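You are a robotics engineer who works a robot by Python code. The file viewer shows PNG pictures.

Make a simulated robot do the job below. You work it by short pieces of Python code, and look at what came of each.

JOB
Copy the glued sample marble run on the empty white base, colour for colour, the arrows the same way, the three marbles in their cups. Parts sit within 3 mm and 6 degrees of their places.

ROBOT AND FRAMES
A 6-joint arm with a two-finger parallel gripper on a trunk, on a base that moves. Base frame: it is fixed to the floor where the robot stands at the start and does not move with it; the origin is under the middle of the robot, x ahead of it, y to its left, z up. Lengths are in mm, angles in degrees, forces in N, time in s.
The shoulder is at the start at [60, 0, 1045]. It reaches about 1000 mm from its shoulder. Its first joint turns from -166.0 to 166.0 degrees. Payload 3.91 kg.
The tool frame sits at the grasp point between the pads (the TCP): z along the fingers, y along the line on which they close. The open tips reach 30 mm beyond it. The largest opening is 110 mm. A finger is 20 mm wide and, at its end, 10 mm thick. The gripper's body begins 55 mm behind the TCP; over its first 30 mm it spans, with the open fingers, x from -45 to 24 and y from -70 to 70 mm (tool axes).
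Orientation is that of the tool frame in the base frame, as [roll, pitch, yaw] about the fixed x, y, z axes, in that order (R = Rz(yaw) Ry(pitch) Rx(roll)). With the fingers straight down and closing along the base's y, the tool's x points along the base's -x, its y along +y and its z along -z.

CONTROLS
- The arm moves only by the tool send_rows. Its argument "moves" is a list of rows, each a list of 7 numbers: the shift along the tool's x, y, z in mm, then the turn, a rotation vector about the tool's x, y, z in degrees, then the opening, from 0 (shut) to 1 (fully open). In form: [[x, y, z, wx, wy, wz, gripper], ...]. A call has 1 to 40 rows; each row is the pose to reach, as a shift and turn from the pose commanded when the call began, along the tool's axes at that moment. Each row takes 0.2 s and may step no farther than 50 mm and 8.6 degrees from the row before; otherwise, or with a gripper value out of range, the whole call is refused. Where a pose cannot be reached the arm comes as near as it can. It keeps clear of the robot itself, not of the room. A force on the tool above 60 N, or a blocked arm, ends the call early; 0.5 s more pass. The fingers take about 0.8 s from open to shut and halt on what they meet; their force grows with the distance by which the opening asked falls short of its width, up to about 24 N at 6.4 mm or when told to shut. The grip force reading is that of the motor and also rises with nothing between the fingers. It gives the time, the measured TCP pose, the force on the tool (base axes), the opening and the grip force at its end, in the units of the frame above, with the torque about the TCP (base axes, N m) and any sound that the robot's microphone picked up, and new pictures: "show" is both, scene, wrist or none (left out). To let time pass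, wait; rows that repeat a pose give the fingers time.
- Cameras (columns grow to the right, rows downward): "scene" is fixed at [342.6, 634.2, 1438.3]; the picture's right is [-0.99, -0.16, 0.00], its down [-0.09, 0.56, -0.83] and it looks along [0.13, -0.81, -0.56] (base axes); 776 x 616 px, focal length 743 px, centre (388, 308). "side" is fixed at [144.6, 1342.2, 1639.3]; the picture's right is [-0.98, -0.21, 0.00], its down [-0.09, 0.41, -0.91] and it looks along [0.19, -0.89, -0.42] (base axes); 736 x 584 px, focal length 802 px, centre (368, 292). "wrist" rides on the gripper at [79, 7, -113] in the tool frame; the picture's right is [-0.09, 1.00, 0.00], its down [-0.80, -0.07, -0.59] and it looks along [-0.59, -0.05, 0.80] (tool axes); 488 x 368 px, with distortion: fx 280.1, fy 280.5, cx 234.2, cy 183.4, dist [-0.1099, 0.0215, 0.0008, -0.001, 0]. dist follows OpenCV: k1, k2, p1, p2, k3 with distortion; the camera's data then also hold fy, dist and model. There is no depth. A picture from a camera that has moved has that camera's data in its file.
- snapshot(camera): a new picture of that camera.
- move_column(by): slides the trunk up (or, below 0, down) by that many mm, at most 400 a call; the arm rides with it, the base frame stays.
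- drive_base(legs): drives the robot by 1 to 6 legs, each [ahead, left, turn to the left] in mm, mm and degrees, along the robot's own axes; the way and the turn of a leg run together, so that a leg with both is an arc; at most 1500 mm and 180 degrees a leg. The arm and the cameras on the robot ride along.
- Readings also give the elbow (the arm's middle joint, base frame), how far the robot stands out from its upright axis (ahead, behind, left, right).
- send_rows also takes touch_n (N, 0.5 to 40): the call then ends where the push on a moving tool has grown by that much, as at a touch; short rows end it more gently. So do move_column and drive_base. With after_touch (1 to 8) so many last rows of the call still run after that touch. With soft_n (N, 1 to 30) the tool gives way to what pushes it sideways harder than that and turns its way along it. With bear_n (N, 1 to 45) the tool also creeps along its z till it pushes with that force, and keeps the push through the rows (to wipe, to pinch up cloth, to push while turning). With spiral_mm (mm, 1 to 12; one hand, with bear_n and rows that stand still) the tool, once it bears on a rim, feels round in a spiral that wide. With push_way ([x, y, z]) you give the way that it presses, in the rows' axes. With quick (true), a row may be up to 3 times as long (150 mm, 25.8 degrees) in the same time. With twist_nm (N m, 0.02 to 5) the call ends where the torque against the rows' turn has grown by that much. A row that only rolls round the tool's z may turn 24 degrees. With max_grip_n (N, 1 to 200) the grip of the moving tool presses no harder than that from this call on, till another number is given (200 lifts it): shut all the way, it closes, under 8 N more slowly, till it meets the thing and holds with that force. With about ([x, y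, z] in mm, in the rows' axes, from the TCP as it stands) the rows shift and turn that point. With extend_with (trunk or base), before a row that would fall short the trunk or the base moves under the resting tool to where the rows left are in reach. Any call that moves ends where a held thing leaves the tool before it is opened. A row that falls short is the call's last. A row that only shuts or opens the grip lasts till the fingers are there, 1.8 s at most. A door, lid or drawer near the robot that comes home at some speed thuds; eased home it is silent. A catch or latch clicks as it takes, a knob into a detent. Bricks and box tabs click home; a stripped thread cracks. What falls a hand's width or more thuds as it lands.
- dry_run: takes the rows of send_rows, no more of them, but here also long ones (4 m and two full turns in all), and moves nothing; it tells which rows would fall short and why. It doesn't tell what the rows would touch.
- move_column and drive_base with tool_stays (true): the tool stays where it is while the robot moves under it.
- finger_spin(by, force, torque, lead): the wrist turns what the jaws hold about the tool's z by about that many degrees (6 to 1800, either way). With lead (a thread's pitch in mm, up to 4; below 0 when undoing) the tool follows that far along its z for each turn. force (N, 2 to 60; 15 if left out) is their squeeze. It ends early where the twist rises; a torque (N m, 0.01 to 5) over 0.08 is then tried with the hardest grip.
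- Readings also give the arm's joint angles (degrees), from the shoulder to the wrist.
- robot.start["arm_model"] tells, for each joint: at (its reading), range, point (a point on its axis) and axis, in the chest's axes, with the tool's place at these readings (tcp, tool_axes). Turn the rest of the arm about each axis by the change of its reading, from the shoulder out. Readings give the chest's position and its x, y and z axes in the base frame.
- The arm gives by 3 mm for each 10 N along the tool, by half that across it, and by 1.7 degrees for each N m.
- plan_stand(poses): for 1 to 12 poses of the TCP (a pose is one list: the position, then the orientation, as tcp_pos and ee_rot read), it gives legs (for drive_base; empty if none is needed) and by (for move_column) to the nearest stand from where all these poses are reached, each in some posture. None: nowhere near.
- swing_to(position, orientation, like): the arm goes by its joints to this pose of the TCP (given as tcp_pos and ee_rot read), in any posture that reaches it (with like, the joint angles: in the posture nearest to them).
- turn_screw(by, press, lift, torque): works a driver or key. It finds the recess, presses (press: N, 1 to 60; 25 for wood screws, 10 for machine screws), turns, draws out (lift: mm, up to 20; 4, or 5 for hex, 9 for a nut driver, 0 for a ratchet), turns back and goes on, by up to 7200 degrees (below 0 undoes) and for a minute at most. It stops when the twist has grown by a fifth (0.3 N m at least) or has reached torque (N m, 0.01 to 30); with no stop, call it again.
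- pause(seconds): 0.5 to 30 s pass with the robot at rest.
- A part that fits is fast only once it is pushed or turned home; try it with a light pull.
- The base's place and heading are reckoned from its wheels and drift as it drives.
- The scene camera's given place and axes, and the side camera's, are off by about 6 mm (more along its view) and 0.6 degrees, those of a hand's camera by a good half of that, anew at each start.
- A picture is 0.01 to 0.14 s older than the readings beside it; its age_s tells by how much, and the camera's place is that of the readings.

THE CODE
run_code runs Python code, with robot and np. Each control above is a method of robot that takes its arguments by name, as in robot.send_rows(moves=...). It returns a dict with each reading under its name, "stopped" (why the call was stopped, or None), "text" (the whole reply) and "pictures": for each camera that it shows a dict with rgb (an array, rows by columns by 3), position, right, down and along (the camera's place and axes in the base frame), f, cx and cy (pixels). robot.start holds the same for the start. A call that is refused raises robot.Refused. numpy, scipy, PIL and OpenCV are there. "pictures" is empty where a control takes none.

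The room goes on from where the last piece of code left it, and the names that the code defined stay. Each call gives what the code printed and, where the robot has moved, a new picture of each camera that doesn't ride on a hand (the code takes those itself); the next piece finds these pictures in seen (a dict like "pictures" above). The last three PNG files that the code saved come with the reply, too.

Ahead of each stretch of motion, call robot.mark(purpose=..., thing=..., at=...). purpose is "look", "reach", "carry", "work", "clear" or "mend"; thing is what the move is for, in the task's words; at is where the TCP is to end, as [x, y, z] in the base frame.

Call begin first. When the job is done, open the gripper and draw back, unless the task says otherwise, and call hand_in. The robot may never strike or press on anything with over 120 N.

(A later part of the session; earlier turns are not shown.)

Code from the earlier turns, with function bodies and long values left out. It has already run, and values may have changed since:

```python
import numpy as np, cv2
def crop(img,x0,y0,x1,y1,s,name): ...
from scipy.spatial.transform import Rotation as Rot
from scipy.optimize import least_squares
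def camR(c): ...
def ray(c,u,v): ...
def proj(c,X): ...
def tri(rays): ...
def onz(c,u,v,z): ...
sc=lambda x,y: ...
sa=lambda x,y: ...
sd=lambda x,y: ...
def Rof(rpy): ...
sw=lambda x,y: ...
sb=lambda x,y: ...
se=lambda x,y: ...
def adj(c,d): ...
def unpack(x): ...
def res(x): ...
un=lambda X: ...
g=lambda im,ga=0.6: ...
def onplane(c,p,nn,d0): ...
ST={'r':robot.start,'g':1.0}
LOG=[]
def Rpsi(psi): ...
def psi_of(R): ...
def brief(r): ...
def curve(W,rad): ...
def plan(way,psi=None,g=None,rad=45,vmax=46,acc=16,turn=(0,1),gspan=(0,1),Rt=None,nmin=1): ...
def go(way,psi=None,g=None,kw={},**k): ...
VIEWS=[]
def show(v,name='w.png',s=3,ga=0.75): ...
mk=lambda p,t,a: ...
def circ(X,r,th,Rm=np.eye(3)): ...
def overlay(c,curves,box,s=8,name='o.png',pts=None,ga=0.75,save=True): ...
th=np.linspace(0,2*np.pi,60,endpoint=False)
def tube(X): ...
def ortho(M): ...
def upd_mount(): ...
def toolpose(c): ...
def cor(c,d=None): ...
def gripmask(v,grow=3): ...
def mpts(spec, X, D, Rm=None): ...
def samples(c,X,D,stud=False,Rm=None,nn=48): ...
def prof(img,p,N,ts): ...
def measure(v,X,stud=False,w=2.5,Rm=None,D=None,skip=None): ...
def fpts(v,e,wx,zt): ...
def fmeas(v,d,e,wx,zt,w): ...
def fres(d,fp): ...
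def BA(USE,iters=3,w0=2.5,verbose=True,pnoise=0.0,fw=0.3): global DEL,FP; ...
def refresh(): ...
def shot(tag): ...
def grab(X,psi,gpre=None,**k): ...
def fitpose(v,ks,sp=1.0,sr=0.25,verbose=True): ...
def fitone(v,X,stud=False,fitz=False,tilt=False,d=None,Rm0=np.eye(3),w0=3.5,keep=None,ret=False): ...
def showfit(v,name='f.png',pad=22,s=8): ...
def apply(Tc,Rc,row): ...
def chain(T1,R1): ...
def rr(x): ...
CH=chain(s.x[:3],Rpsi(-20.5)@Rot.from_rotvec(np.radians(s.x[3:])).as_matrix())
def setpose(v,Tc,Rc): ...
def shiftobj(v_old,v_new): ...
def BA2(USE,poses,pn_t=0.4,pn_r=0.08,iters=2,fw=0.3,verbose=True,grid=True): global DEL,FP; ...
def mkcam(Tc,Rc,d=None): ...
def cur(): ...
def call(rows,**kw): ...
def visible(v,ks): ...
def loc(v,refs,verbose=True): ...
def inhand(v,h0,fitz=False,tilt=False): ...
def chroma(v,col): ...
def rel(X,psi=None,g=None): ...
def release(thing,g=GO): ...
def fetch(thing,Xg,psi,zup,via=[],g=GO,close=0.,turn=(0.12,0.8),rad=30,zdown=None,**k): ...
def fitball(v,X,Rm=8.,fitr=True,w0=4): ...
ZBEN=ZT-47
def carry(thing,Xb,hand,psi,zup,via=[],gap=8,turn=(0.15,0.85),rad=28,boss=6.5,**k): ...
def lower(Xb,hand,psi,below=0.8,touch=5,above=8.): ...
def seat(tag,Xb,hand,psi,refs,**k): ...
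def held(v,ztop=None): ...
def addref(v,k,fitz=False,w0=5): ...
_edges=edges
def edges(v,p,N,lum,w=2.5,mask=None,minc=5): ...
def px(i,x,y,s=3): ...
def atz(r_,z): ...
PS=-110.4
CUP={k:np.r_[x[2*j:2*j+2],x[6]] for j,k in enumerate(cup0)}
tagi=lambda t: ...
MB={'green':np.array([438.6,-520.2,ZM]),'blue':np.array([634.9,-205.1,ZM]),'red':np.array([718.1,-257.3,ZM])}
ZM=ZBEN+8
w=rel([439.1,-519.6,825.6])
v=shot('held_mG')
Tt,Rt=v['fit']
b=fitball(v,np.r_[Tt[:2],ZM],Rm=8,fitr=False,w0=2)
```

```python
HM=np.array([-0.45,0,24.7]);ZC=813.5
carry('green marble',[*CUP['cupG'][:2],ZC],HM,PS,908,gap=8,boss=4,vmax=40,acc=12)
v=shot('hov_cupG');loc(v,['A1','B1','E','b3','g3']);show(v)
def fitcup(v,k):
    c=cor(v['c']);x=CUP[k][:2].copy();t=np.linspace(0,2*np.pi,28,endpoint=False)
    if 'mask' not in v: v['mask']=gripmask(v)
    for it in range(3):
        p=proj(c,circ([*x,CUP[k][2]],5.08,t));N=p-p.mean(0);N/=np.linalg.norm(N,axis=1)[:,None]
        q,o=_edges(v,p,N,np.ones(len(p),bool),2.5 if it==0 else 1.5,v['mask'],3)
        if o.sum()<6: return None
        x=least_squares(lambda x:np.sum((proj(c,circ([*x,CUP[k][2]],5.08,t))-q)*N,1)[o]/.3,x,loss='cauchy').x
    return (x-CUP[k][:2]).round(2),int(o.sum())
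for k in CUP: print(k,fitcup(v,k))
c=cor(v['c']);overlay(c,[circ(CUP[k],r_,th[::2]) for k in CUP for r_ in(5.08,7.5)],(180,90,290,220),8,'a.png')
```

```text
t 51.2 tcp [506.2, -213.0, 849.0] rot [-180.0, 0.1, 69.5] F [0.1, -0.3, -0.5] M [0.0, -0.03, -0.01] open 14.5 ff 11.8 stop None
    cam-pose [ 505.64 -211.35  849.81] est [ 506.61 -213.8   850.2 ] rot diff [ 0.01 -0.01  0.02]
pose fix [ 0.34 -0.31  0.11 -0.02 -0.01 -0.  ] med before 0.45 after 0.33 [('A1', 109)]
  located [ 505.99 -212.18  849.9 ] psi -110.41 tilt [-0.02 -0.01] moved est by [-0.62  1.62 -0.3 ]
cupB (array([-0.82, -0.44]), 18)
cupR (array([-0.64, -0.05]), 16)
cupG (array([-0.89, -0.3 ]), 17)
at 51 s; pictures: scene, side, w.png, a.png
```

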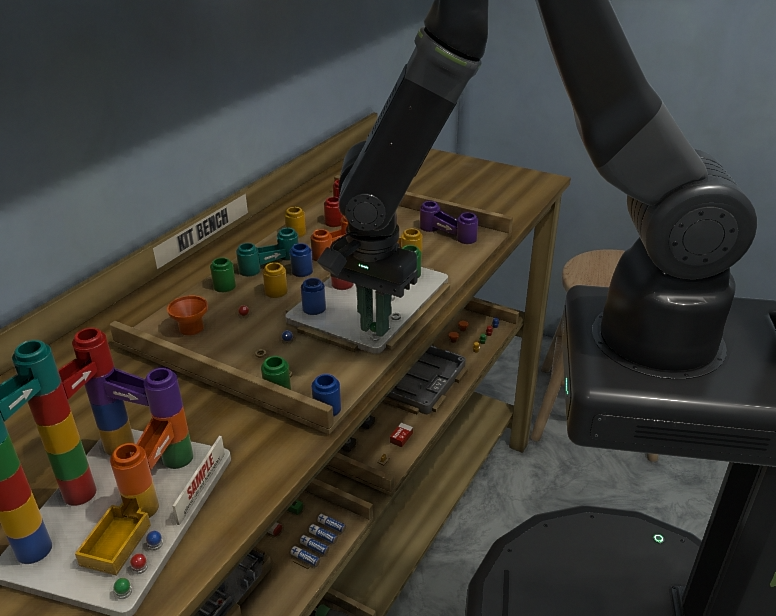

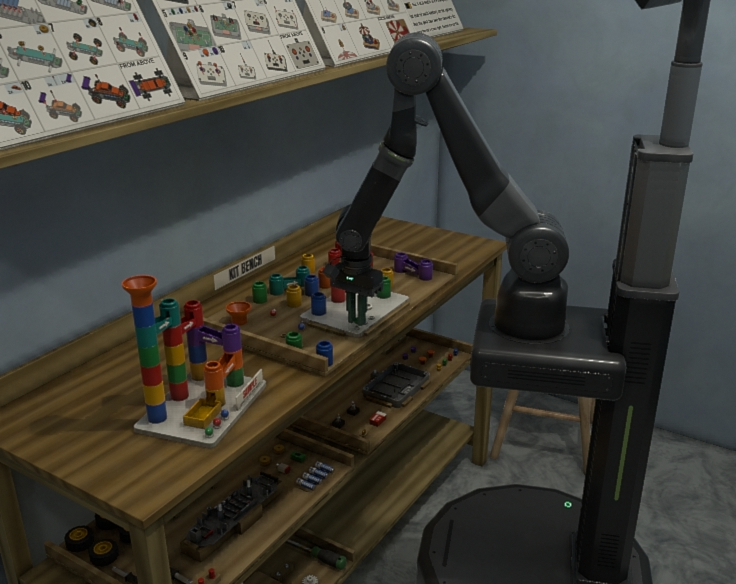

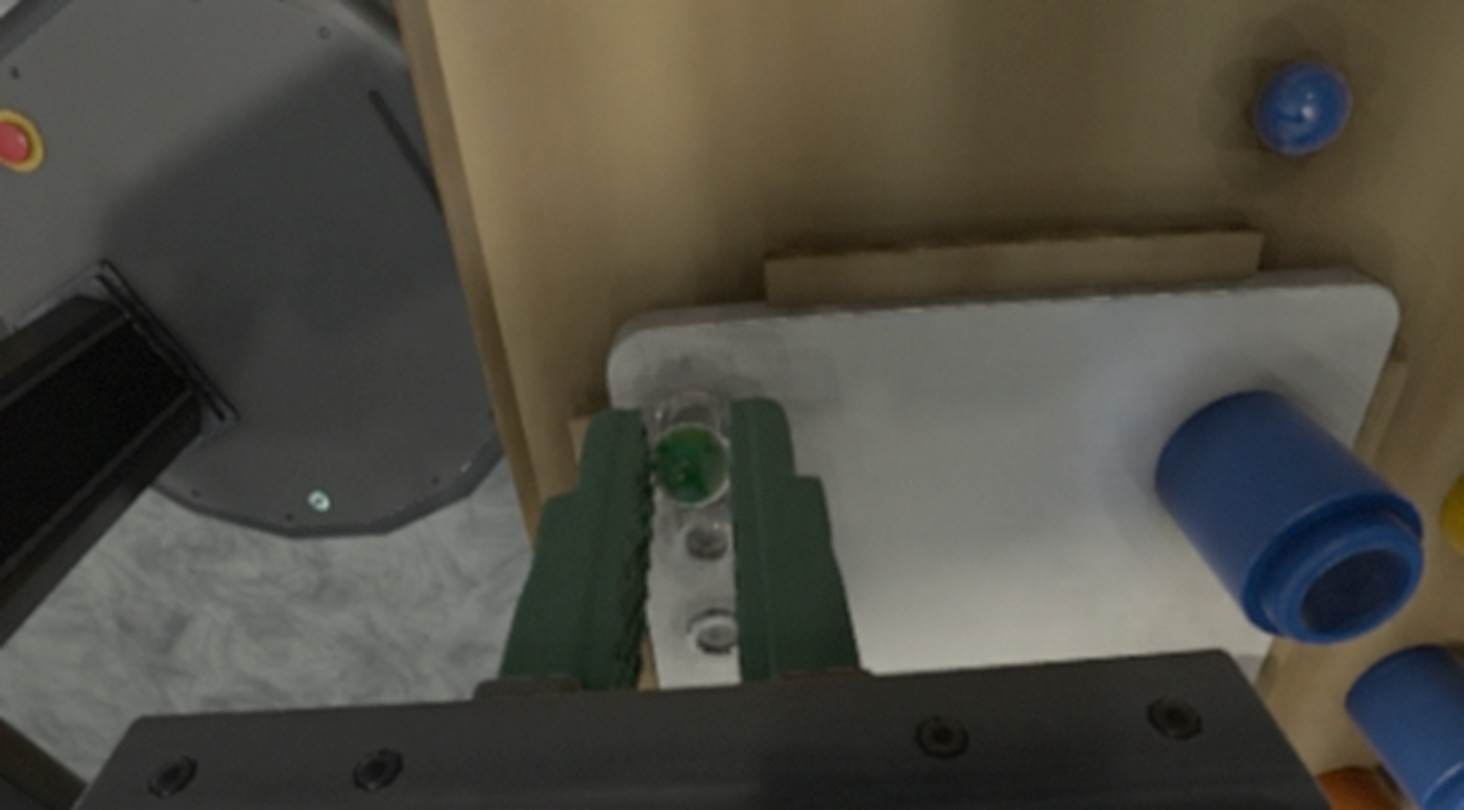

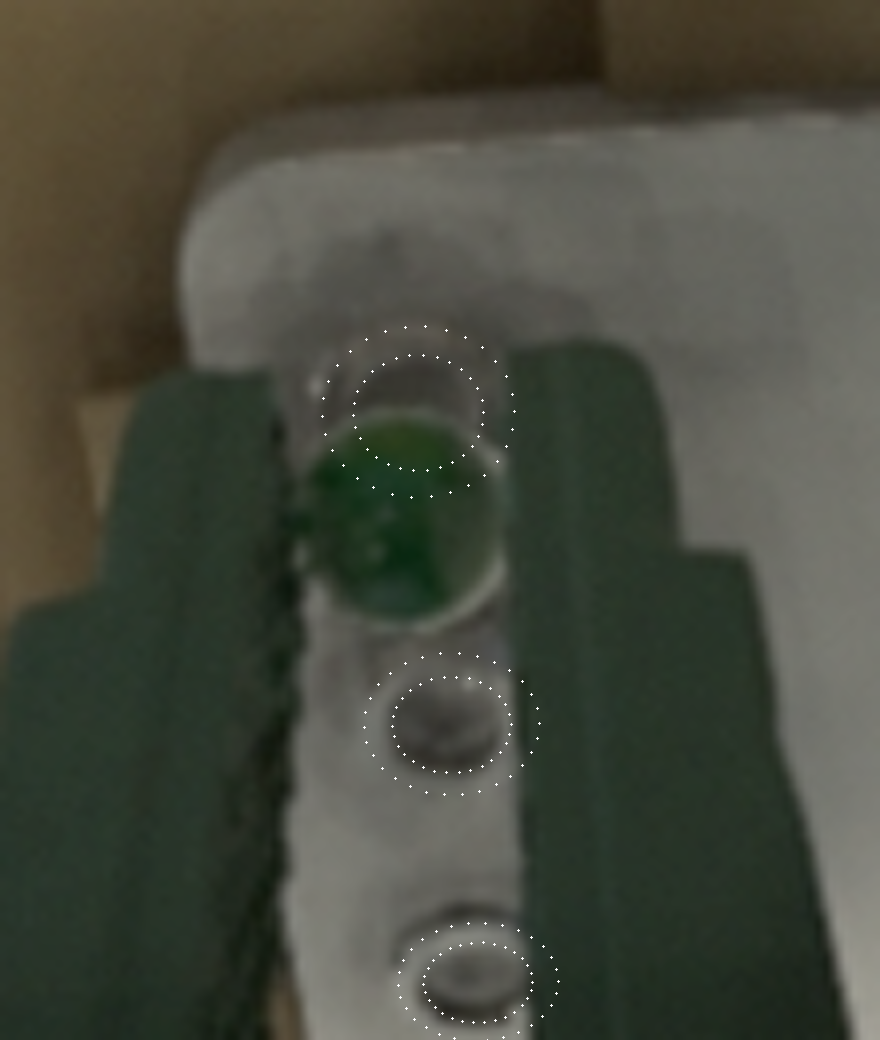

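```python
v=VIEWS[-1];print(fitball(v,np.r_[634.9,-205.1,ZM],Rm=7.7,fitr=True))
ST['est']=(ST['est'][0]+[0.7,0.25,0],ST['est'][1])
r,Tg=lower(np.r_[CUP['cupG'][:2],ZC],HM,PS,below=0.3,touch=3,above=5)
e=ST['est'];v=shot('down_cupG');loc(v,['A1']);print([fitcup(v,k) for k in CUP]);ST['est']=e
if np.linalg.norm(v['fit'][0]-Tg)<2.5:
    release('green marble',28/110)
    v=shot('rel_cupG');overlay(v['c'],[],(180,100,290,220),6,'a.png')
    fetch('blue marble',[635.0,-205.2,825.6],PS,872,g=30/110,close=None,rad=22,vmax=36,acc=10)
    v=shot('at_mB');loc(v,['A1','g3','b3']);show(v)
    b=fitball(v,np.r_[635,-205.2,ZM],Rm=7.8,fitr=True);Tt,Rt=v['fit'];print(b,'in tool',(Rt.T@(b[0]-Tt)).round(2))
```

```text
(array([ 634.8 , -204.9 ,  800.37]), np.float64(7.6), 32, 0.15)
  seat tcp [ 506.61 -213.8   838.2 ]
t 52.8 tcp [506.5, -217.2, 841.2] rot [-180.0, 0.1, 69.5] F [0.0, 0.0, 0.2] M [0.0, -0.03, -0.02] open 14.5 ff 12.5 stop stopped in row 5: the force on the tool changed by as much as was asked; the commanded pose now lies on the row's line, as far along as the tool got
    stopped in row 5: the force on the tool changed by as much as was asked; the commanded pose now lies on the row's line, as far along as the tool got
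    cam-pose [ 505.71 -216.51  841.6 ] est [ 506.11 -216.85  841.4 ] rot diff [-0.05  0.07  0.1 ]
pose fix [ 0.6  -0.28  0.04 -0.01 -0.03 -0.02] med before 0.6 after 0.3 [('A1', 102)]
  located [ 505.87 -216.09  841.5 ] psi -110.43 tilt [-0.03  0.01] moved est by [-0.24  0.76  0.1 ]
[(array([-0.79, -0.41]), 15), (array([-0.59, -0.17]), 22), (array([0.98, 1.5 ]), 6)]
at 53 s; pictures: scene, side
```

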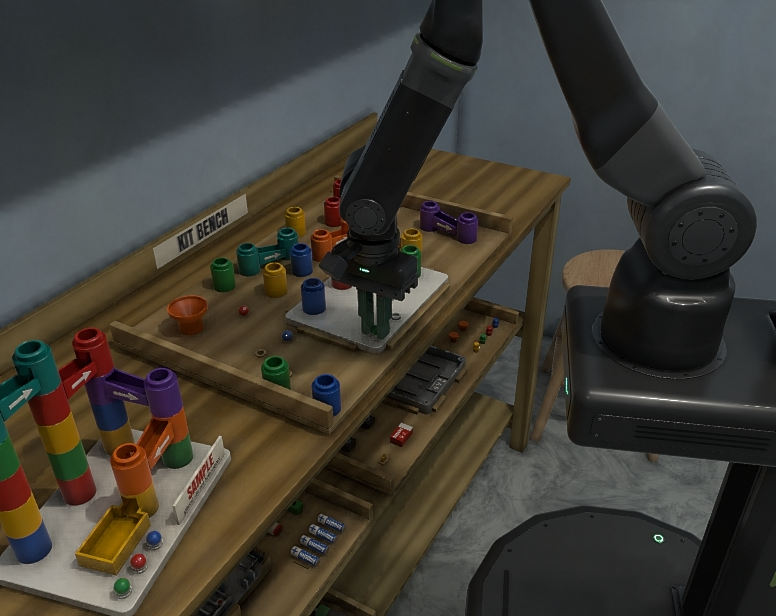

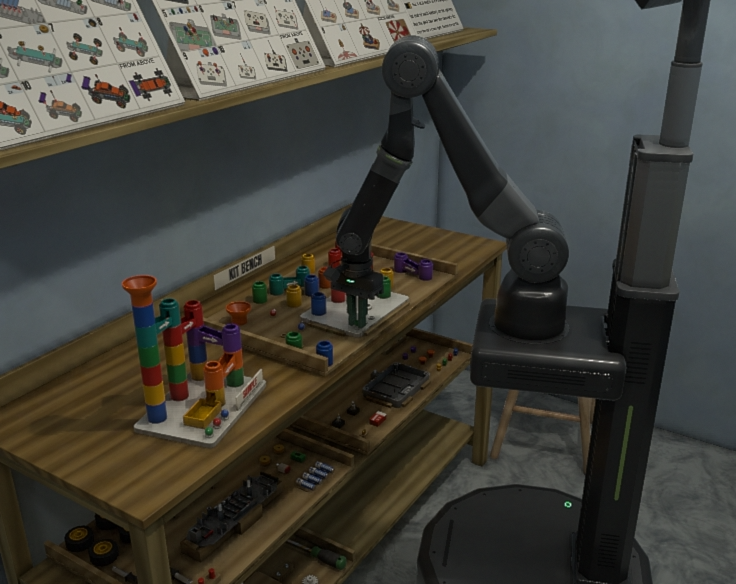

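```python
Tc,Rc=CH[2][0].copy(),CH[2][1].copy();prev=Tc
tags={}
for v in VIEWS[3:]:
    if 'fit' in v and not v.get('bad'): tags[tuple(np.round(toolpose(v['c_raw'])[0],2))]=v
for L in LOG[1:]:
    rows,kw,tp,er,Tt,Rt=L[:6];T0=Tc;Tc,Rc=apply(Tc,Rc,rows[-1]);v=tags.get(tuple(np.round(Tt,2)))
    print((v['tag'] if v else '-').ljust(10),'move',(Tc-T0).round(0),'vis-cmd',(v['fit'][0]-Tc).round(1) if v else None,'read-cmd',((Tt+tp)/2-Tc).round(1),'rot',Rot.from_matrix(Rc.T@Rt).as_rotvec(degrees=True).round(2))
```

```text
hovA1      move [ 53. -97.  32.] vis-cmd [-0.7 -0.4  0.2] read-cmd [-0.6 -1.  -0.2] rot [-0.17  0.04  0.07]
downA1     move [ -3.   1. -23.] vis-cmd [-0.9 -1.   3.2] read-cmd [-0.9 -1.2  3.5] rot [-0.11 -0.1   0.04]
pressA1    move [-0. -0. -4.] vis-cmd [-0.8 -0.9  7.1] read-cmd [-1.4 -0.9  6.7] rot [-0.12 -0.35  0.27]
pullA1     move [0. 0. 9.] vis-cmd [-1.9 -0.4 -0.3] read-cmd [-2.5 -0.2 -0.4] rot [-0.21  0.08  0.09]
-          move [ -0.  -0. -14.] vis-cmd None read-cmd [-1.8 -0.1 11.1] rot [-0.18 -0.4   0.28]
pullA1b    move [ 0.  0. 13.] vis-cmd [-1.3 -1.3  0.1] read-cmd [-1.8 -1.  -0.2] rot [-0.21  0.06  0.17]
-          move [ 0.  1. -3.] vis-cmd None read-cmd [-2.3 -1.3  0.1] rot [-0.12 -0.05  0.19]
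-          move [0. 0. 0.] vis-cmd None read-cmd [-1.4 -0.4 -0.2] rot [-0.13  0.08  0.06]
held_r2    move [ 69.  51. -10.] vis-cmd [-2.5 -1.2 -0.1] read-cmd [-3.1 -0.9 -0.6] rot [-0.15  0.15  0.11]
hovB1      move [ -94. -127.   26.] vis-cmd [-2.1 -1.  -0.8] read-cmd [-1.8 -1.5 -0.6] rot [-0.07  0.    0.12]
downB1     move [ -0.  -0. -15.] vis-cmd [-2.2 -1.1  0.7] read-cmd [-2.1 -0.8  0.9] rot [-0.07 -0.05  0.03]
-          move [0. 0. 0.] vis-cmd None read-cmd [-2.2 -0.6 -2.1] rot [-0.07  0.05  0.11]
held_y1    move [-167.  -97.  -11.] vis-cmd [-2.1 -1.1 -0.8] read-cmd [-1.8 -1.1 -1. ] rot [-0.18 -0.    0.05]
hovC1      move [141.  22.  26.] vis-cmd [-1.9 -0.6 -0.5] read-cmd [-1.9 -1.  -0.8] rot [-0.16  0.06  0.03]
downC1     move [ -0.  -1. -15.] vis-cmd [-2.5 -0.9  0.8] read-cmd [-2.9 -0.8  1.4] rot [-0.29  0.26 -0.01]
-          move [0. 0. 0.] vis-cmd None read-cmd [-2.2 -0.2 -1. ] rot [-0.27  0.12  0.15]
held_g2    move [115. 289. -11.] vis-cmd [-1.6 -1.  -0. ] read-cmd [-1.1 -0.9 -0. ] rot [0.11 0.   0.02]
hovD1      move [-191. -260.   27.] vis-cmd [-2.2 -0.9 -1.6] read-cmd [-1.7 -1.2 -1.1] rot [-0.04  0.18  0.17]
downD1     move [  0.  -0. -15.] vis-cmd [-1.2 -1.1 -1.3] read-cmd [-1.3 -1.6 -0.5] rot [-0.19  0.27  0.17]
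-          move [0. 0. 0.] vis-cmd None read-cmd [-2.7 -0.3 -1.2] rot [-0.11  0.28  0.17]
at_mG2     move [ -43. -123.  -24.] vis-cmd [-1.   0.2  0.6] read-cmd [-1.1  0.6  1.5] rot [-0.18  0.27  0.17]
held_mG    move [-0. -1. -2.] vis-cmd [-1.7 -0.1 -0.1] read-cmd [-1.4 -0.4  0.1] rot [-0.07  0.26  0.14]
hov_cupG   move [ 68. 306.  24.] vis-cmd [-1.8  1.3  0.8] read-cmd [-1.9  1.3  0.3] rot [-0.05  0.22  0.13]
down_cupG  move [ -0.  -2. -12.] vis-cmd [-1.8 -0.7  4.4] read-cmd [-1.6 -1.5  4.3] rot [-0.12  0.29  0.21]
at 53 s; pictures: none, as the robot has not moved
```

```python
_loc=loc
def loc(v,refs,gain=0.35,verbose=True):
    Te,Re=ST['est'];Tf,Rf=_loc(v,refs,verbose)
    if not v['refs']: gain*=0.4
    ST['est']=(Te+gain*(Tf-Te),Re@Rot.from_rotvec(Rot.from_matrix(Re.T@Rf).as_rotvec()*.25).as_matrix());return Tf,Rf
ST['est']=(np.array([506.55,-215.8,841.5]),ST['est'][1])
mk('carry','green marble',[506.6,-213.8,838.5])
r=call([rel([506.6,-213.9,841.5]),rel([506.6,-213.9,840.3]),rel([506.6,-213.9,839.1]),rel([506.6,-213.9,838.2]),rel([506.6,-213.9,838.2])],touch_n=4)
v=shot('down_cupG2');loc(v,['A1'],gain=0);print([fitcup(v,k) for k in CUP]);overlay(cor(v['c']),[circ(CUP[k],r_,th[::2]) for k in CUP for r_ in(7.5,)],(180,100,290,225),8,'a.png')
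print(fitball(v,np.r_[CUP['cupG'][:2],v['fit'][0][2]-24.7],Rm=8,fitr=False,w0=2))
```

```text
t 54.3 tcp [506.8, -214.6, 839.3] rot [-180.0, 0.1, 69.5] F [-0.3, 0.1, -0.5] M [0.03, -0.01, 0.0] open 14.5 ff 12.7 stop stopped in row 5: the force on the tool changed by as much as was asked; the commanded pose now lies on the row's line, as far along as the tool got
    stopped in row 5: the force on the tool changed by as much as was asked; the commanded pose now lies on the row's line, as far along as the tool got
    cam-pose [ 504.49 -213.97  839.6 ] est [ 505.65 -214.28  839.45] rot diff [-0.05 -0.08  0.12]
pose fix [ 0.95  0.78  0.01 -0.07 -0.02 -0.07] med before 1.9 after 0.4 [('A1', 108)]
  located [ 506.33 -213.65  839.53] psi -110.39 tilt [-0.09 -0.06] moved est by [0.68 0.64 0.08]
[(array([-0.06, -0.11]), 10), (array([-0.28,  0.09]), 18), (array([-0.82, -0.83]), 12)]
(array([ 506.52, -213.17,  814.83]), np.float64(8.0), 8, 0.09)
at 54 s; pictures: scene, side, a.png
```

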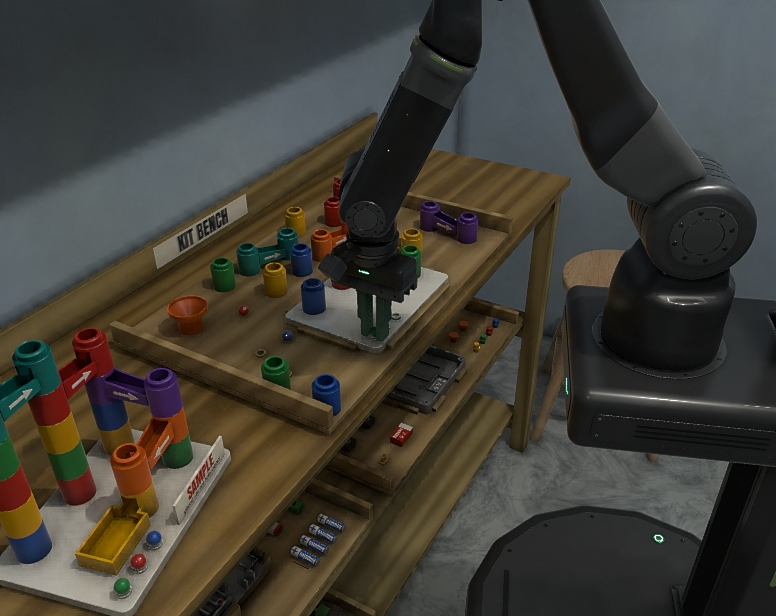

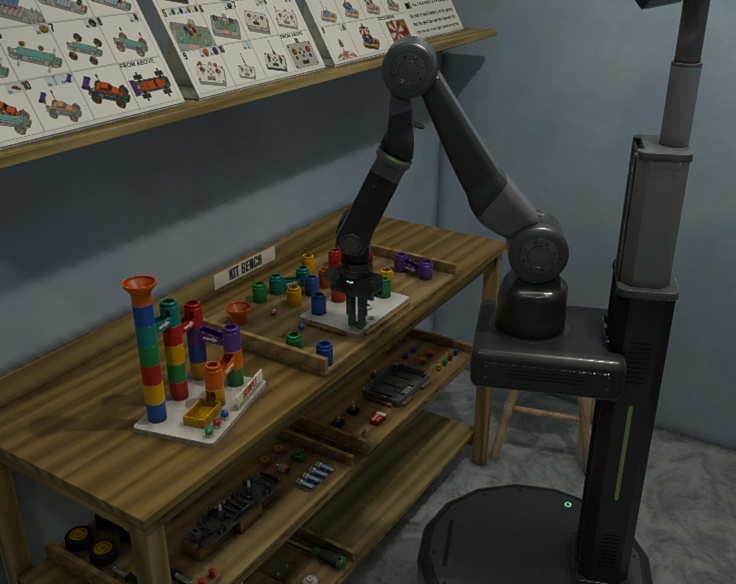

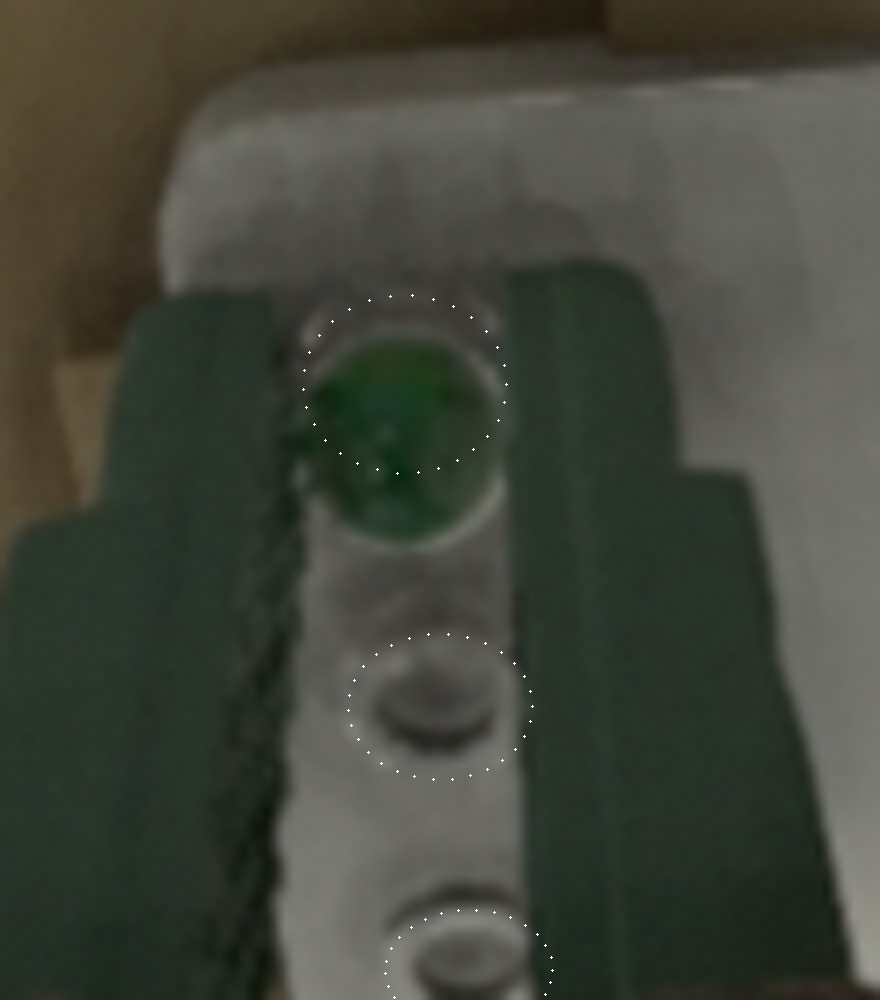

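```python
ST['est']=(np.array([506.6,-213.8,839.4]),ST['est'][1])
release('green marble',28/110)
v=shot('rel_cupG');overlay(v['c'],[],(180,100,290,220),6,'a.png')
fetch('blue marble',[634.8,-205.0,825.4],PS,868,g=30/110,close=None,rad=22,vmax=36,acc=9)
v=shot('at_mB');loc(v,['A1','g3','b3']);show(v)
b=fitball(v,np.r_[635,-205.2,ZM],Rm=7.8,fitr=True);Tt,Rt=v['fit'];print(b,'in tool',(Rt.T@(b[0]-Tt)).round(2))
```

```text
t 55.1 tcp [506.7, -214.1, 839.9] rot [-179.9, 0.1, 69.6] F [-0.3, -0.4, 0.1] M [-0.01, 0.01, -0.02] open 27.5 ff 0.1 stop None
    mean force: [-0.03, 0.16, -0.1]
    cam-pose [ 506.17 -213.29  838.49] est [ 506.6 -213.8  839.4] rot diff [0.04 0.02 0.09]
t 57.7 tcp [635.7, -204.3, 823.3] rot [-180.0, 0.0, 69.5] F [0.7, 0.9, 0.5] M [0.03, 0.02, 0.0] open 29.5 ff 0.2 stop None
    cam-pose [ 632.87 -204.9   824.1 ] est [ 634.8 -205.   825.4] rot diff [0.11 0.08 0.06]
  located [ 633.84 -204.95  824.75] psi -110.43 tilt [0.06 0.04] moved est by [-0.96  0.05 -0.65]
(array([ 633.94, -204.65,  800.37]), np.float64(8.06), 29, 0.11) in tool [3.000e-01 1.000e-02 2.438e+01]
at 58 s; pictures: scene, side, a.png, w.png
```

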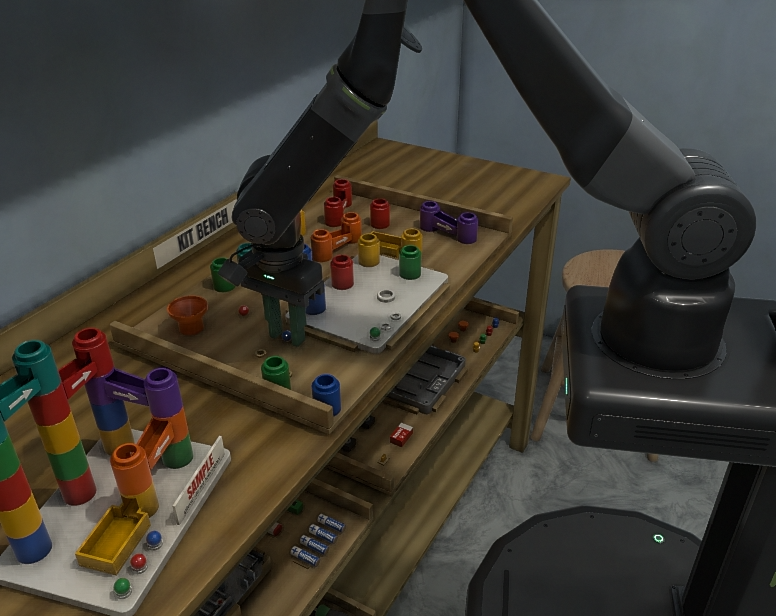

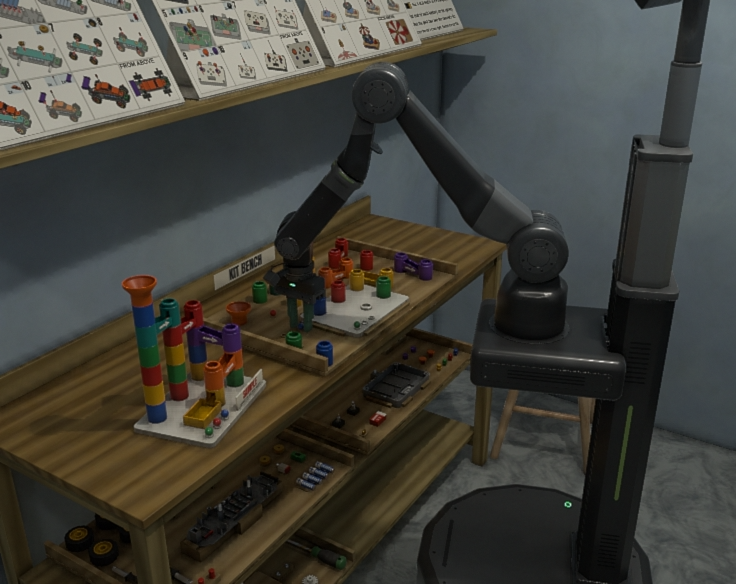

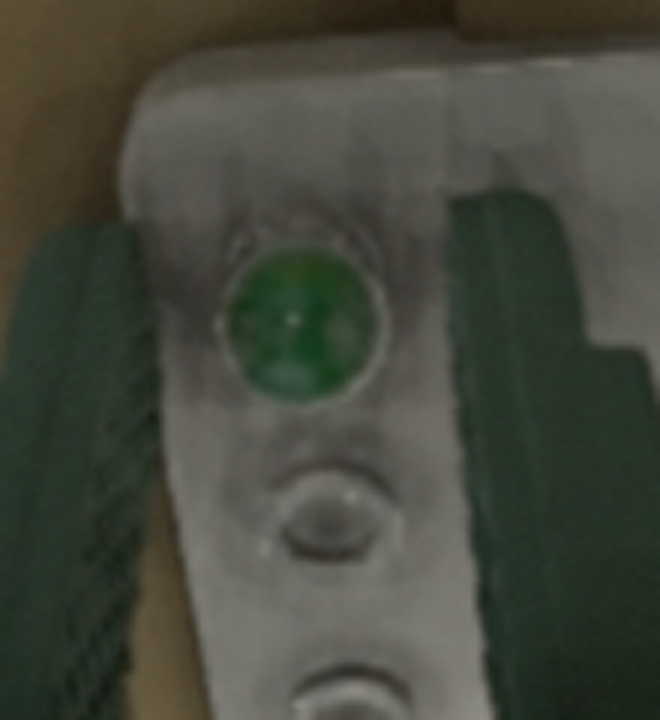

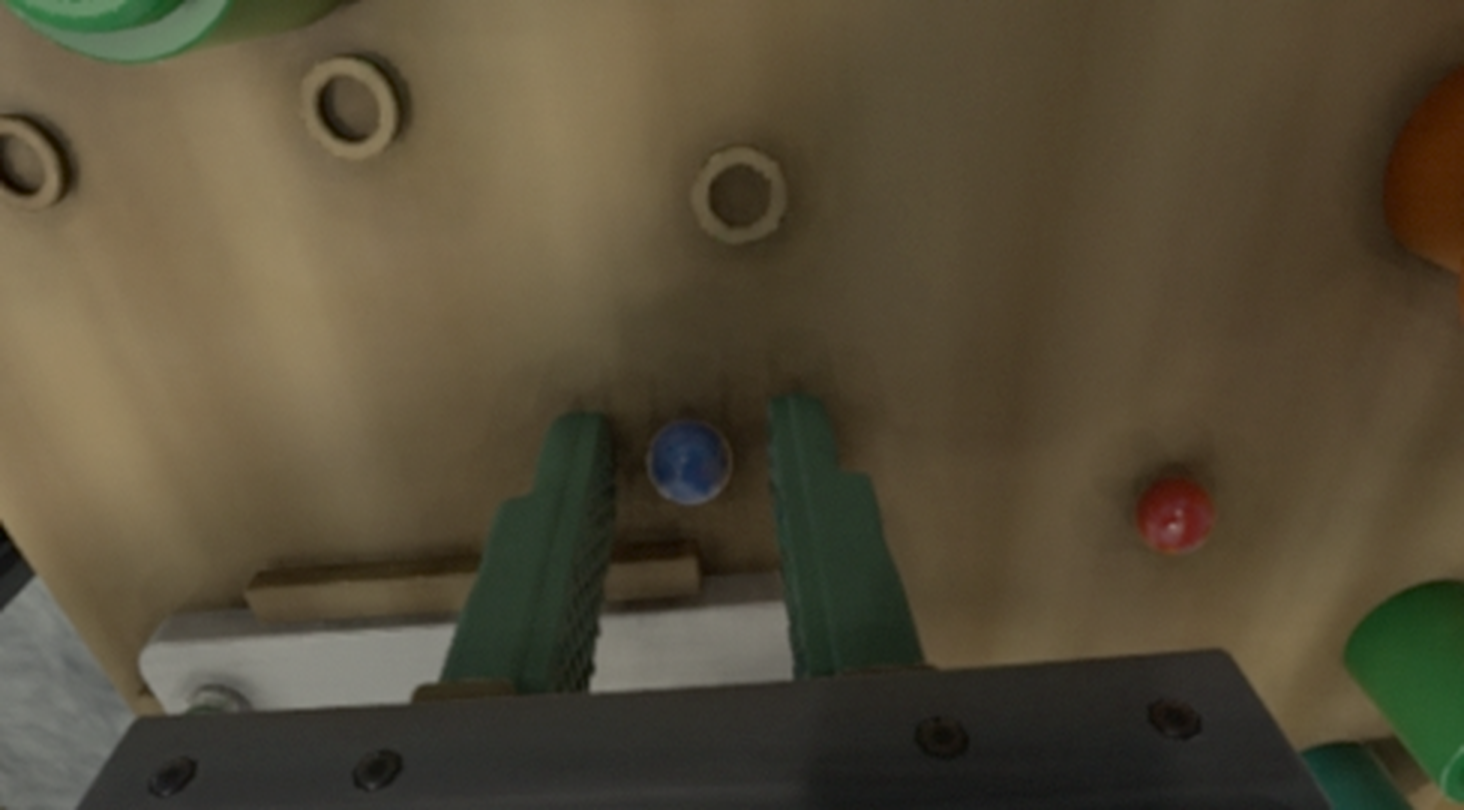

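```python
mk('reach','blue marble',cur()[0]);call([[0,0,0,0,0,0,0]])
v=shot('held_mB');loc(v,[]);Tt,Rt=v['fit']
b=fitball(v,np.r_[Tt[:2],Tt[2]-24.6],Rm=8,fitr=False,w0=2);h=Rt.T@(b[0]-Tt);print(b,h.round(2))
HM=np.array([h[0],0,24.6]);ZC=814.4
carry('blue marble',[*CUP['cupB'][:2],ZC],HM,PS,885,gap=7,boss=3,vmax=38,acc=9)
v=shot('hov_cupB');loc(v,['A1','B1','E']);show(v);print([fitcup(v,k) for k in CUP])
```

```text
t 59.1 tcp [635.2, -204.1, 825.0] rot [-179.8, 0.1, 69.5] F [-0.1, 0.3, 0.4] M [-0.01, 0.0, 0.05] open 14.6 ff 12.2 stop None
    mean force: [0.04, 0.19, 0.27]
    cam-pose [ 633.46 -205.24  824.95] est [ 634.67 -204.99  825.31] rot diff [ 0.2  -0.03  0.18]
  located [ 634.06 -205.11  825.13] psi -110.5 tilt [ 0.11 -0.  ] moved est by [-0.6  -0.12 -0.18]
(array([ 634.26, -204.37,  800.53]), np.float64(8.0), 10, 0.04) [ 0.77 -0.03 24.6 ]
t 61.6 tcp [487.0, -272.3, 848.7] rot [-179.7, 0.2, 69.5] F [0.2, 0.3, -0.8] M [0.03, -0.01, 0.0] open 14.6 ff 12.0 stop None
    cam-pose [ 485.92 -272.9   849.18] est [ 485.29 -271.22  849.  ] rot diff [0.1  0.03 0.08]
pose fix [ 0.12  0.55  0.8   0.04 -0.05 -0.07] med before 0.51 after 0.21 [('B1', 93), ('E', 27)]
  located [ 486.15 -272.25  848.37] psi -110.37 tilt [ 0.09 -0.04] moved est by [ 0.87 -1.03 -0.63]
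[(array([ 0.11, -0.59]), 19), (array([-0.37,  0.08]), 26), (array([ 1.35, -1.82]), 13)]
at 62 s; pictures: scene, side, w.png
```

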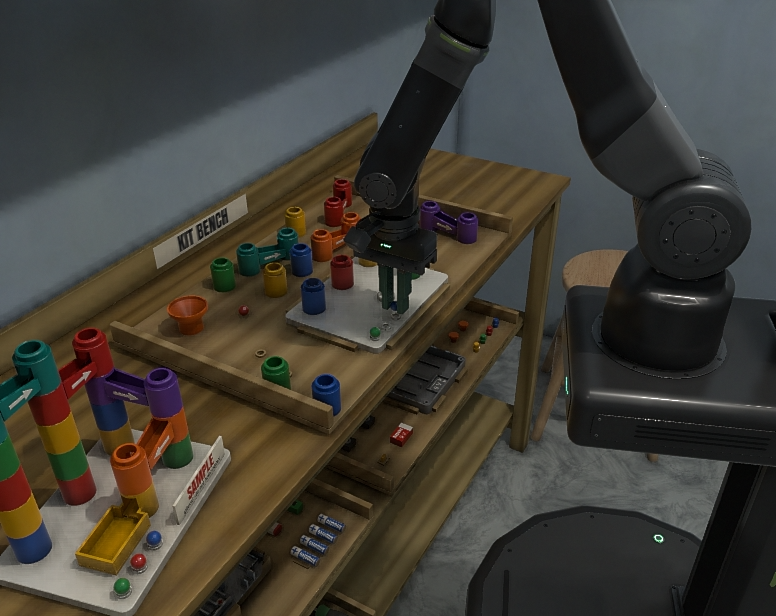

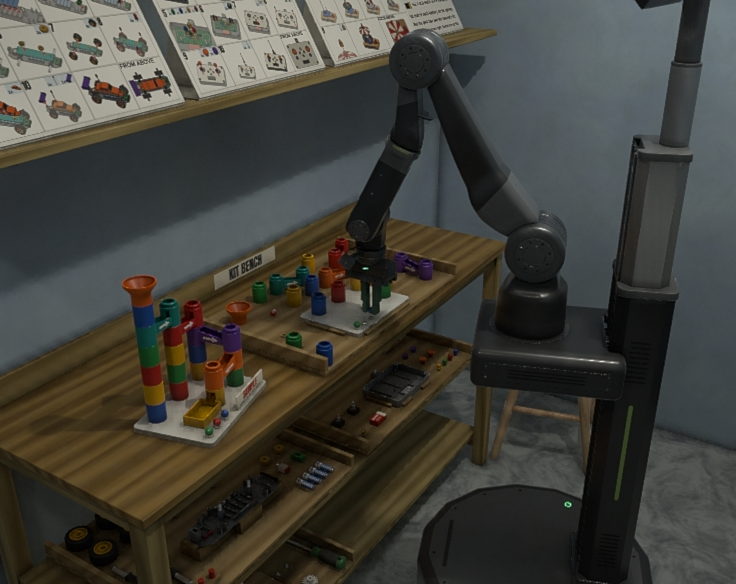

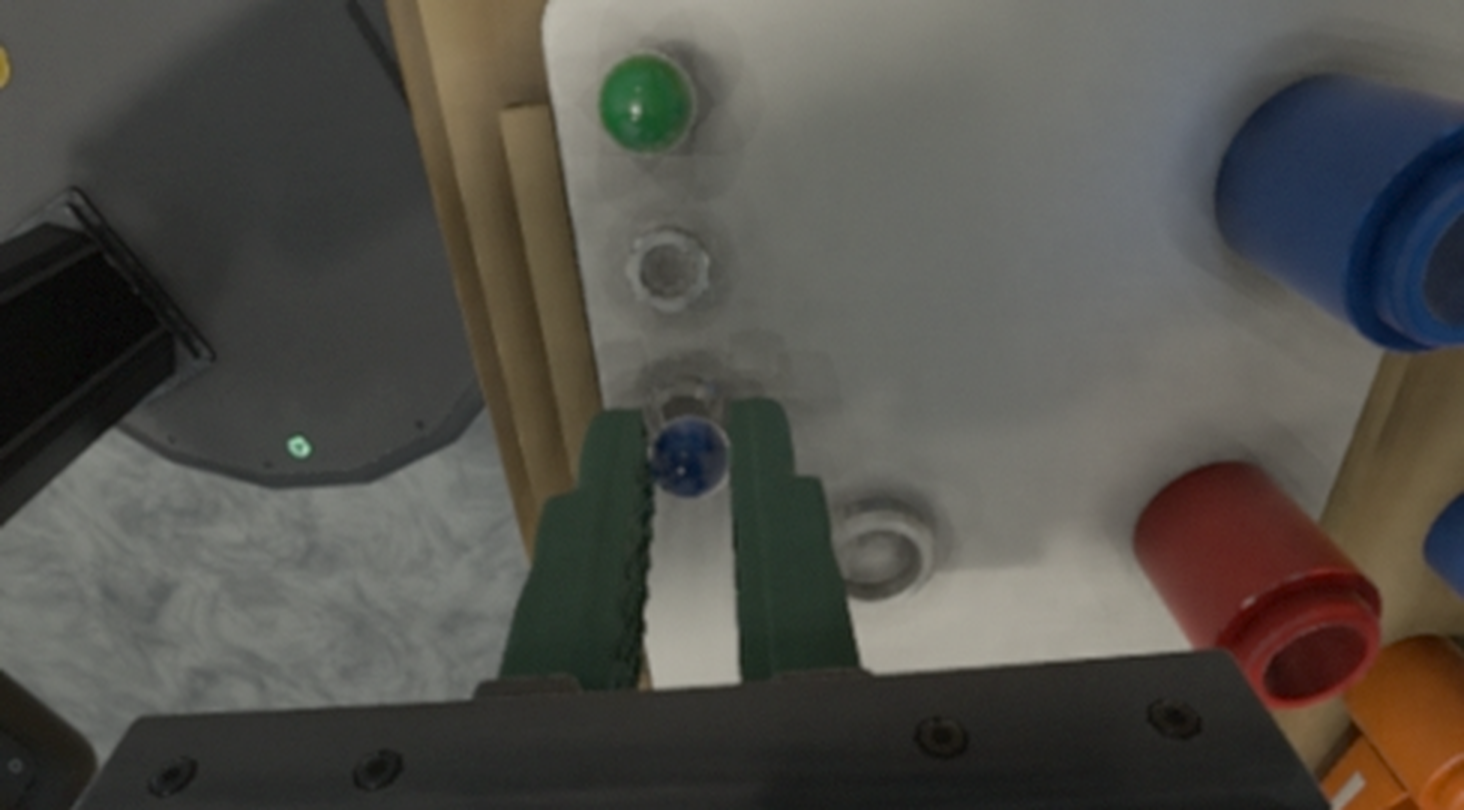

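```python
def setmarble(name,k,HM,refs):
    r,Tg=lower(np.r_[CUP[k][:2],ZC],HM,PS,below=0.4,touch=4,above=5)
    if r['stopped']: ST['est']=(np.r_[Tg[:2],ST['est'][0][2]],ST['est'][1])
    e=ST['est'];v=shot('down_'+k);Tf,_=loc(v,refs,gain=0.4);ST['est']=(np.r_[ST['est'][0][:2],e[0][2]],ST['est'][1]);print('  off',(Tf-Tg).round(2),[fitcup(v,q) for q in CUP])
    return np.linalg.norm((Tf-Tg)[:2])<1.8 and abs((Tf-Tg)[2])<2
if setmarble('blue marble','cupB',HM,['A1','B1','E']):
    release('blue marble',28/110)
    print(fitball(tagi('at_mB'),np.r_[718,-257.2,ZM],Rm=7.8))
    fetch('red marble',[717.7,-257.1,825.4],PS,897,g=30/110,close=None,rad=25,vmax=42,acc=10)
    v=shot('at_mR');loc(v,['A1','g3']);show(v)
    b=fitball(v,np.r_[717.7,-257.1,ZM],Rm=7.8,fitr=True);Tt,Rt=v['fit'];print(b,'in tool',(Rt.T@(b[0]-Tt)).round(2))
```

```text
seat tcp [ 485.29 -271.22  839.  ]
t 63.3 tcp [485.0, -272.1, 840.9] rot [-179.8, 0.2, 69.4] F [-0.2, -0.3, 0.0] M [0.0, 0.02, 0.0] open 14.6 ff 11.7 stop stopped in row 5: the force on the tool changed by as much as was asked; the commanded pose now lies on the row's line, as far along as the tool got
    stopped in row 5: the force on the tool changed by as much as was asked; the commanded pose now lies on the row's line, as far along as the tool got
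    cam-pose [ 484.43 -272.48  840.42] est [ 484.72 -272.29  840.66] rot diff [0.2  0.   0.07]
pose fix [-0.37  0.6   0.74 -0.01 -0.06 -0.03] med before 0.35 after 0.17 [('B1', 97), ('E', 28)]
  located [ 485.3  -272.54  839.88] psi -110.4 tilt [ 0.09 -0.06] moved est by [ 0.01 -1.32 -0.78]
  off [ 0.01 -1.32  0.88] [(array([-0.01, -0.28]), 8), (array([-0.05,  0.26]), 28), (array([ 1.41, -1.94]), 13)]
t 64.1 tcp [484.0, -271.4, 839.9] rot [179.9, -0.3, 69.5] F [0.2, -0.2, -0.1] M [-0.03, 0.0, 0.01] open 28.7 ff 0.2 stop None
    mean force: [0.12, 0.1, 0.03]
    cam-pose [ 483.02 -271.22  837.19] est [ 485.29 -271.75  840.66] rot diff [-0.15  0.23  0.04]
(array([ 717.97, -257.96,  800.37]), np.float64(7.52), 28, 0.21)
t 67.1 tcp [715.7, -257.3, 825.6] rot [179.8, -0.4, 69.5] F [0.2, -0.5, 0.2] M [-0.01, -0.03, 0.0] open 29.6 ff 0.0 stop None
    cam-pose [ 716.47 -257.87  824.07] est [ 717.7 -257.1  825.4] rot diff [-0.11  0.23  0.07]
  located [ 717.08 -257.48  824.73] psi -110.44 tilt [-0.05  0.12] moved est by [-0.62 -0.38 -0.67]
(array([ 720.11, -258.04,  800.37]), np.float64(8.02), 21, 0.18) in tool [ 0.49  3.01 24.37]
at 67 s; pictures: scene, side, w.png
```

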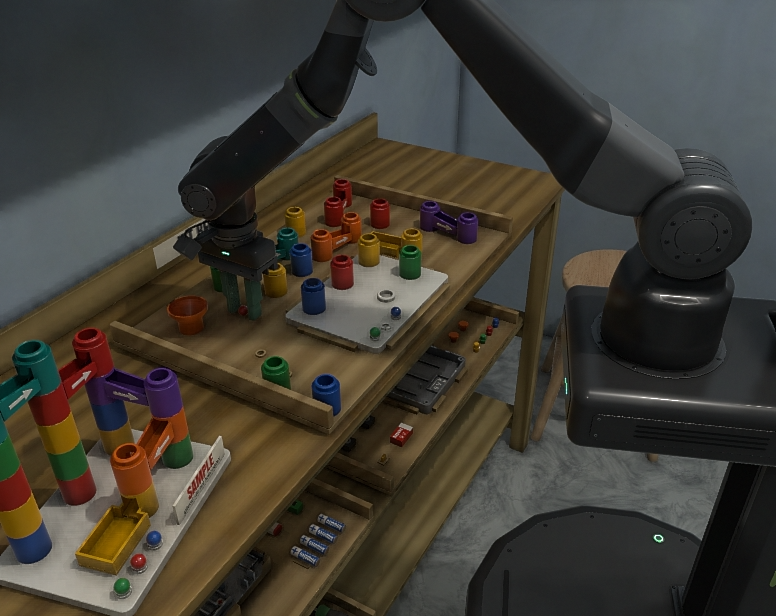

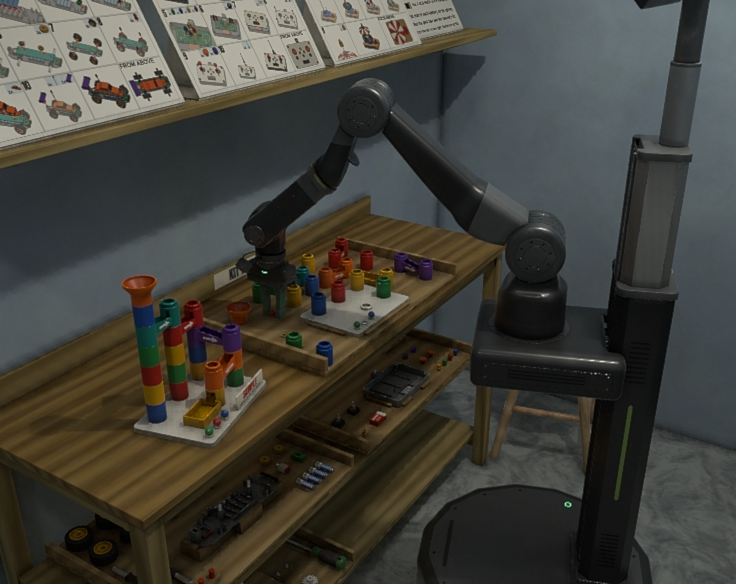

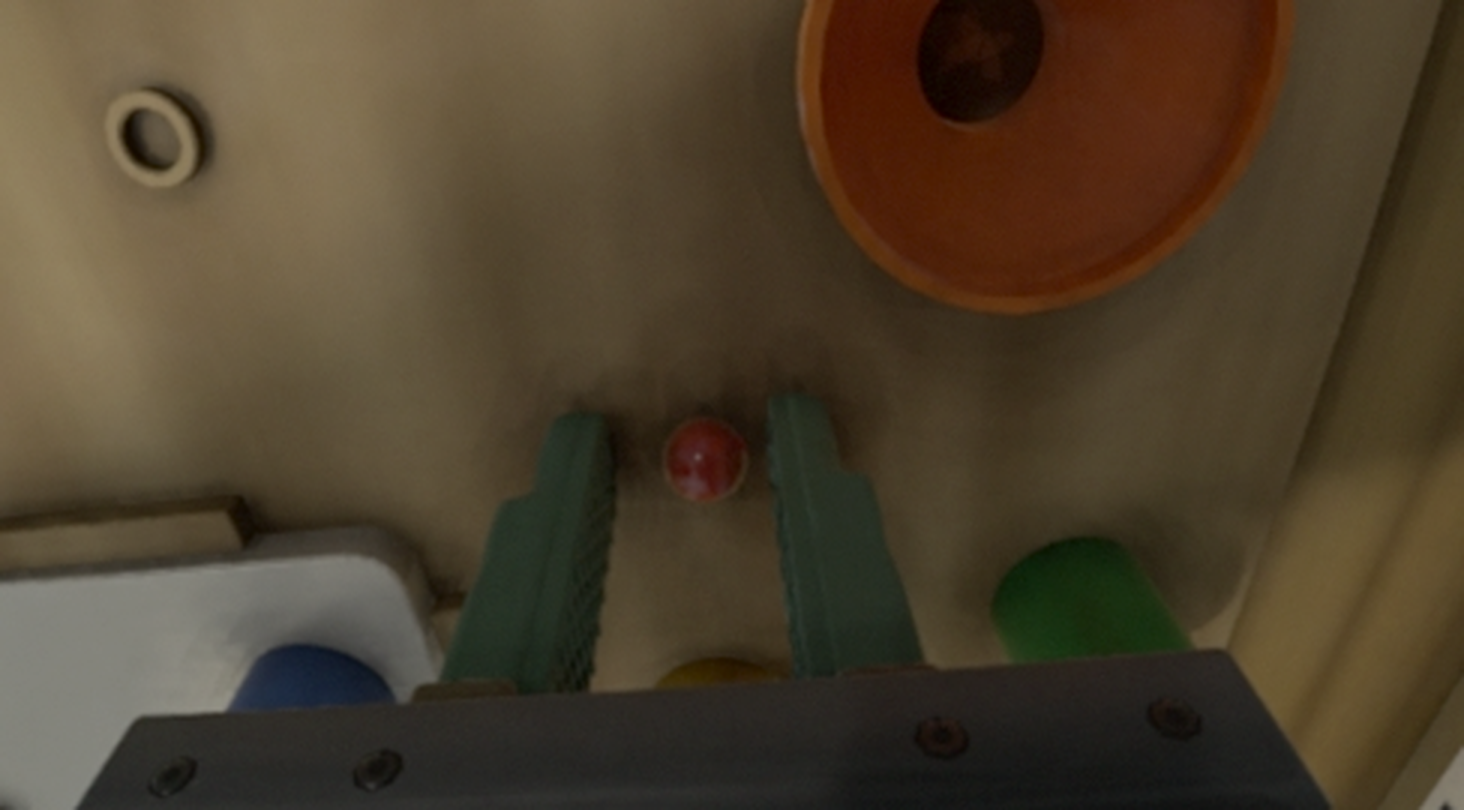

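```python
Re=ST['est'][1];Rr=toolpose(ST['c'])[1]
ST['est']=(np.array([715.1,-257.1,824.8]),Re@Rot.from_rotvec(Rot.from_matrix(Re.T@Rr).as_rotvec()*.6).as_matrix())
mk('reach','red marble',[717.9,-257.8,825.2])
w=rel([717.8,-257.9,825.2],PS);call([w,w[:6]+[0.]])
v=shot('held_mR');loc(v,[]);Tt,Rt=v['fit']
b=fitball(v,np.r_[Tt[:2],Tt[2]-24.7],Rm=8,fitr=False,w0=2);h=Rt.T@(b[0]-Tt);print(b,h.round(2))
HM=np.array([h[0],0,24.7])
carry('red marble',[*CUP['cupR'][:2],ZC],HM,PS,897,gap=7,boss=3,vmax=42,acc=10)
v=shot('hov_cupR');loc(v,['A1','B1','E']);show(v);print([fitcup(v,k) for k in CUP])
```

```text
t 68.5 tcp [720.2, -258.1, 827.0] rot [-179.9, 0.2, 69.5] F [-0.3, -0.1, -0.5] M [-0.01, 0.05, 0.0] open 14.6 ff 12.5 stop None
    cam-pose [ 719.5  -257.91  827.  ] est [ 717.8 -257.9  825.2] rot diff [ 0.16 -0.34  0.14]
  located [ 718.65 -257.9   826.1 ] psi -110.47 tilt [ 0.08 -0.17] moved est by [ 0.85 -0.    0.9 ]
(array([ 717.98, -258.25,  801.4 ]), np.float64(8.0), 10, 0.2) [-0.48 -0.47 24.7 ]
t 71.2 tcp [498.5, -239.6, 850.5] rot [-179.9, 0.2, 69.5] F [1.1, 0.0, -0.6] M [0.01, -0.03, -0.01] open 14.6 ff 12.1 stop None
    cam-pose [ 497.5  -240.37  849.24] est [ 496.18 -241.99  849.1 ] rot diff [ 0.11 -0.31  0.15]
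pose fix [ 1.45  0.96 -0.04 -0.08 -0.01 -0.09] med before 2.57 after 0.4 [('A1', 85)]
  located [ 498.5  -240.29  849.21] psi -110.38 tilt [-0.03 -0.16] moved est by [2.32 1.7  0.11]
[(array([-0.76, -1.53]), 20), (array([-0.  , -0.39]), 18), (array([ 0.81, -0.32]), 16)]
at 71 s; pictures: scene, side, w.png
```

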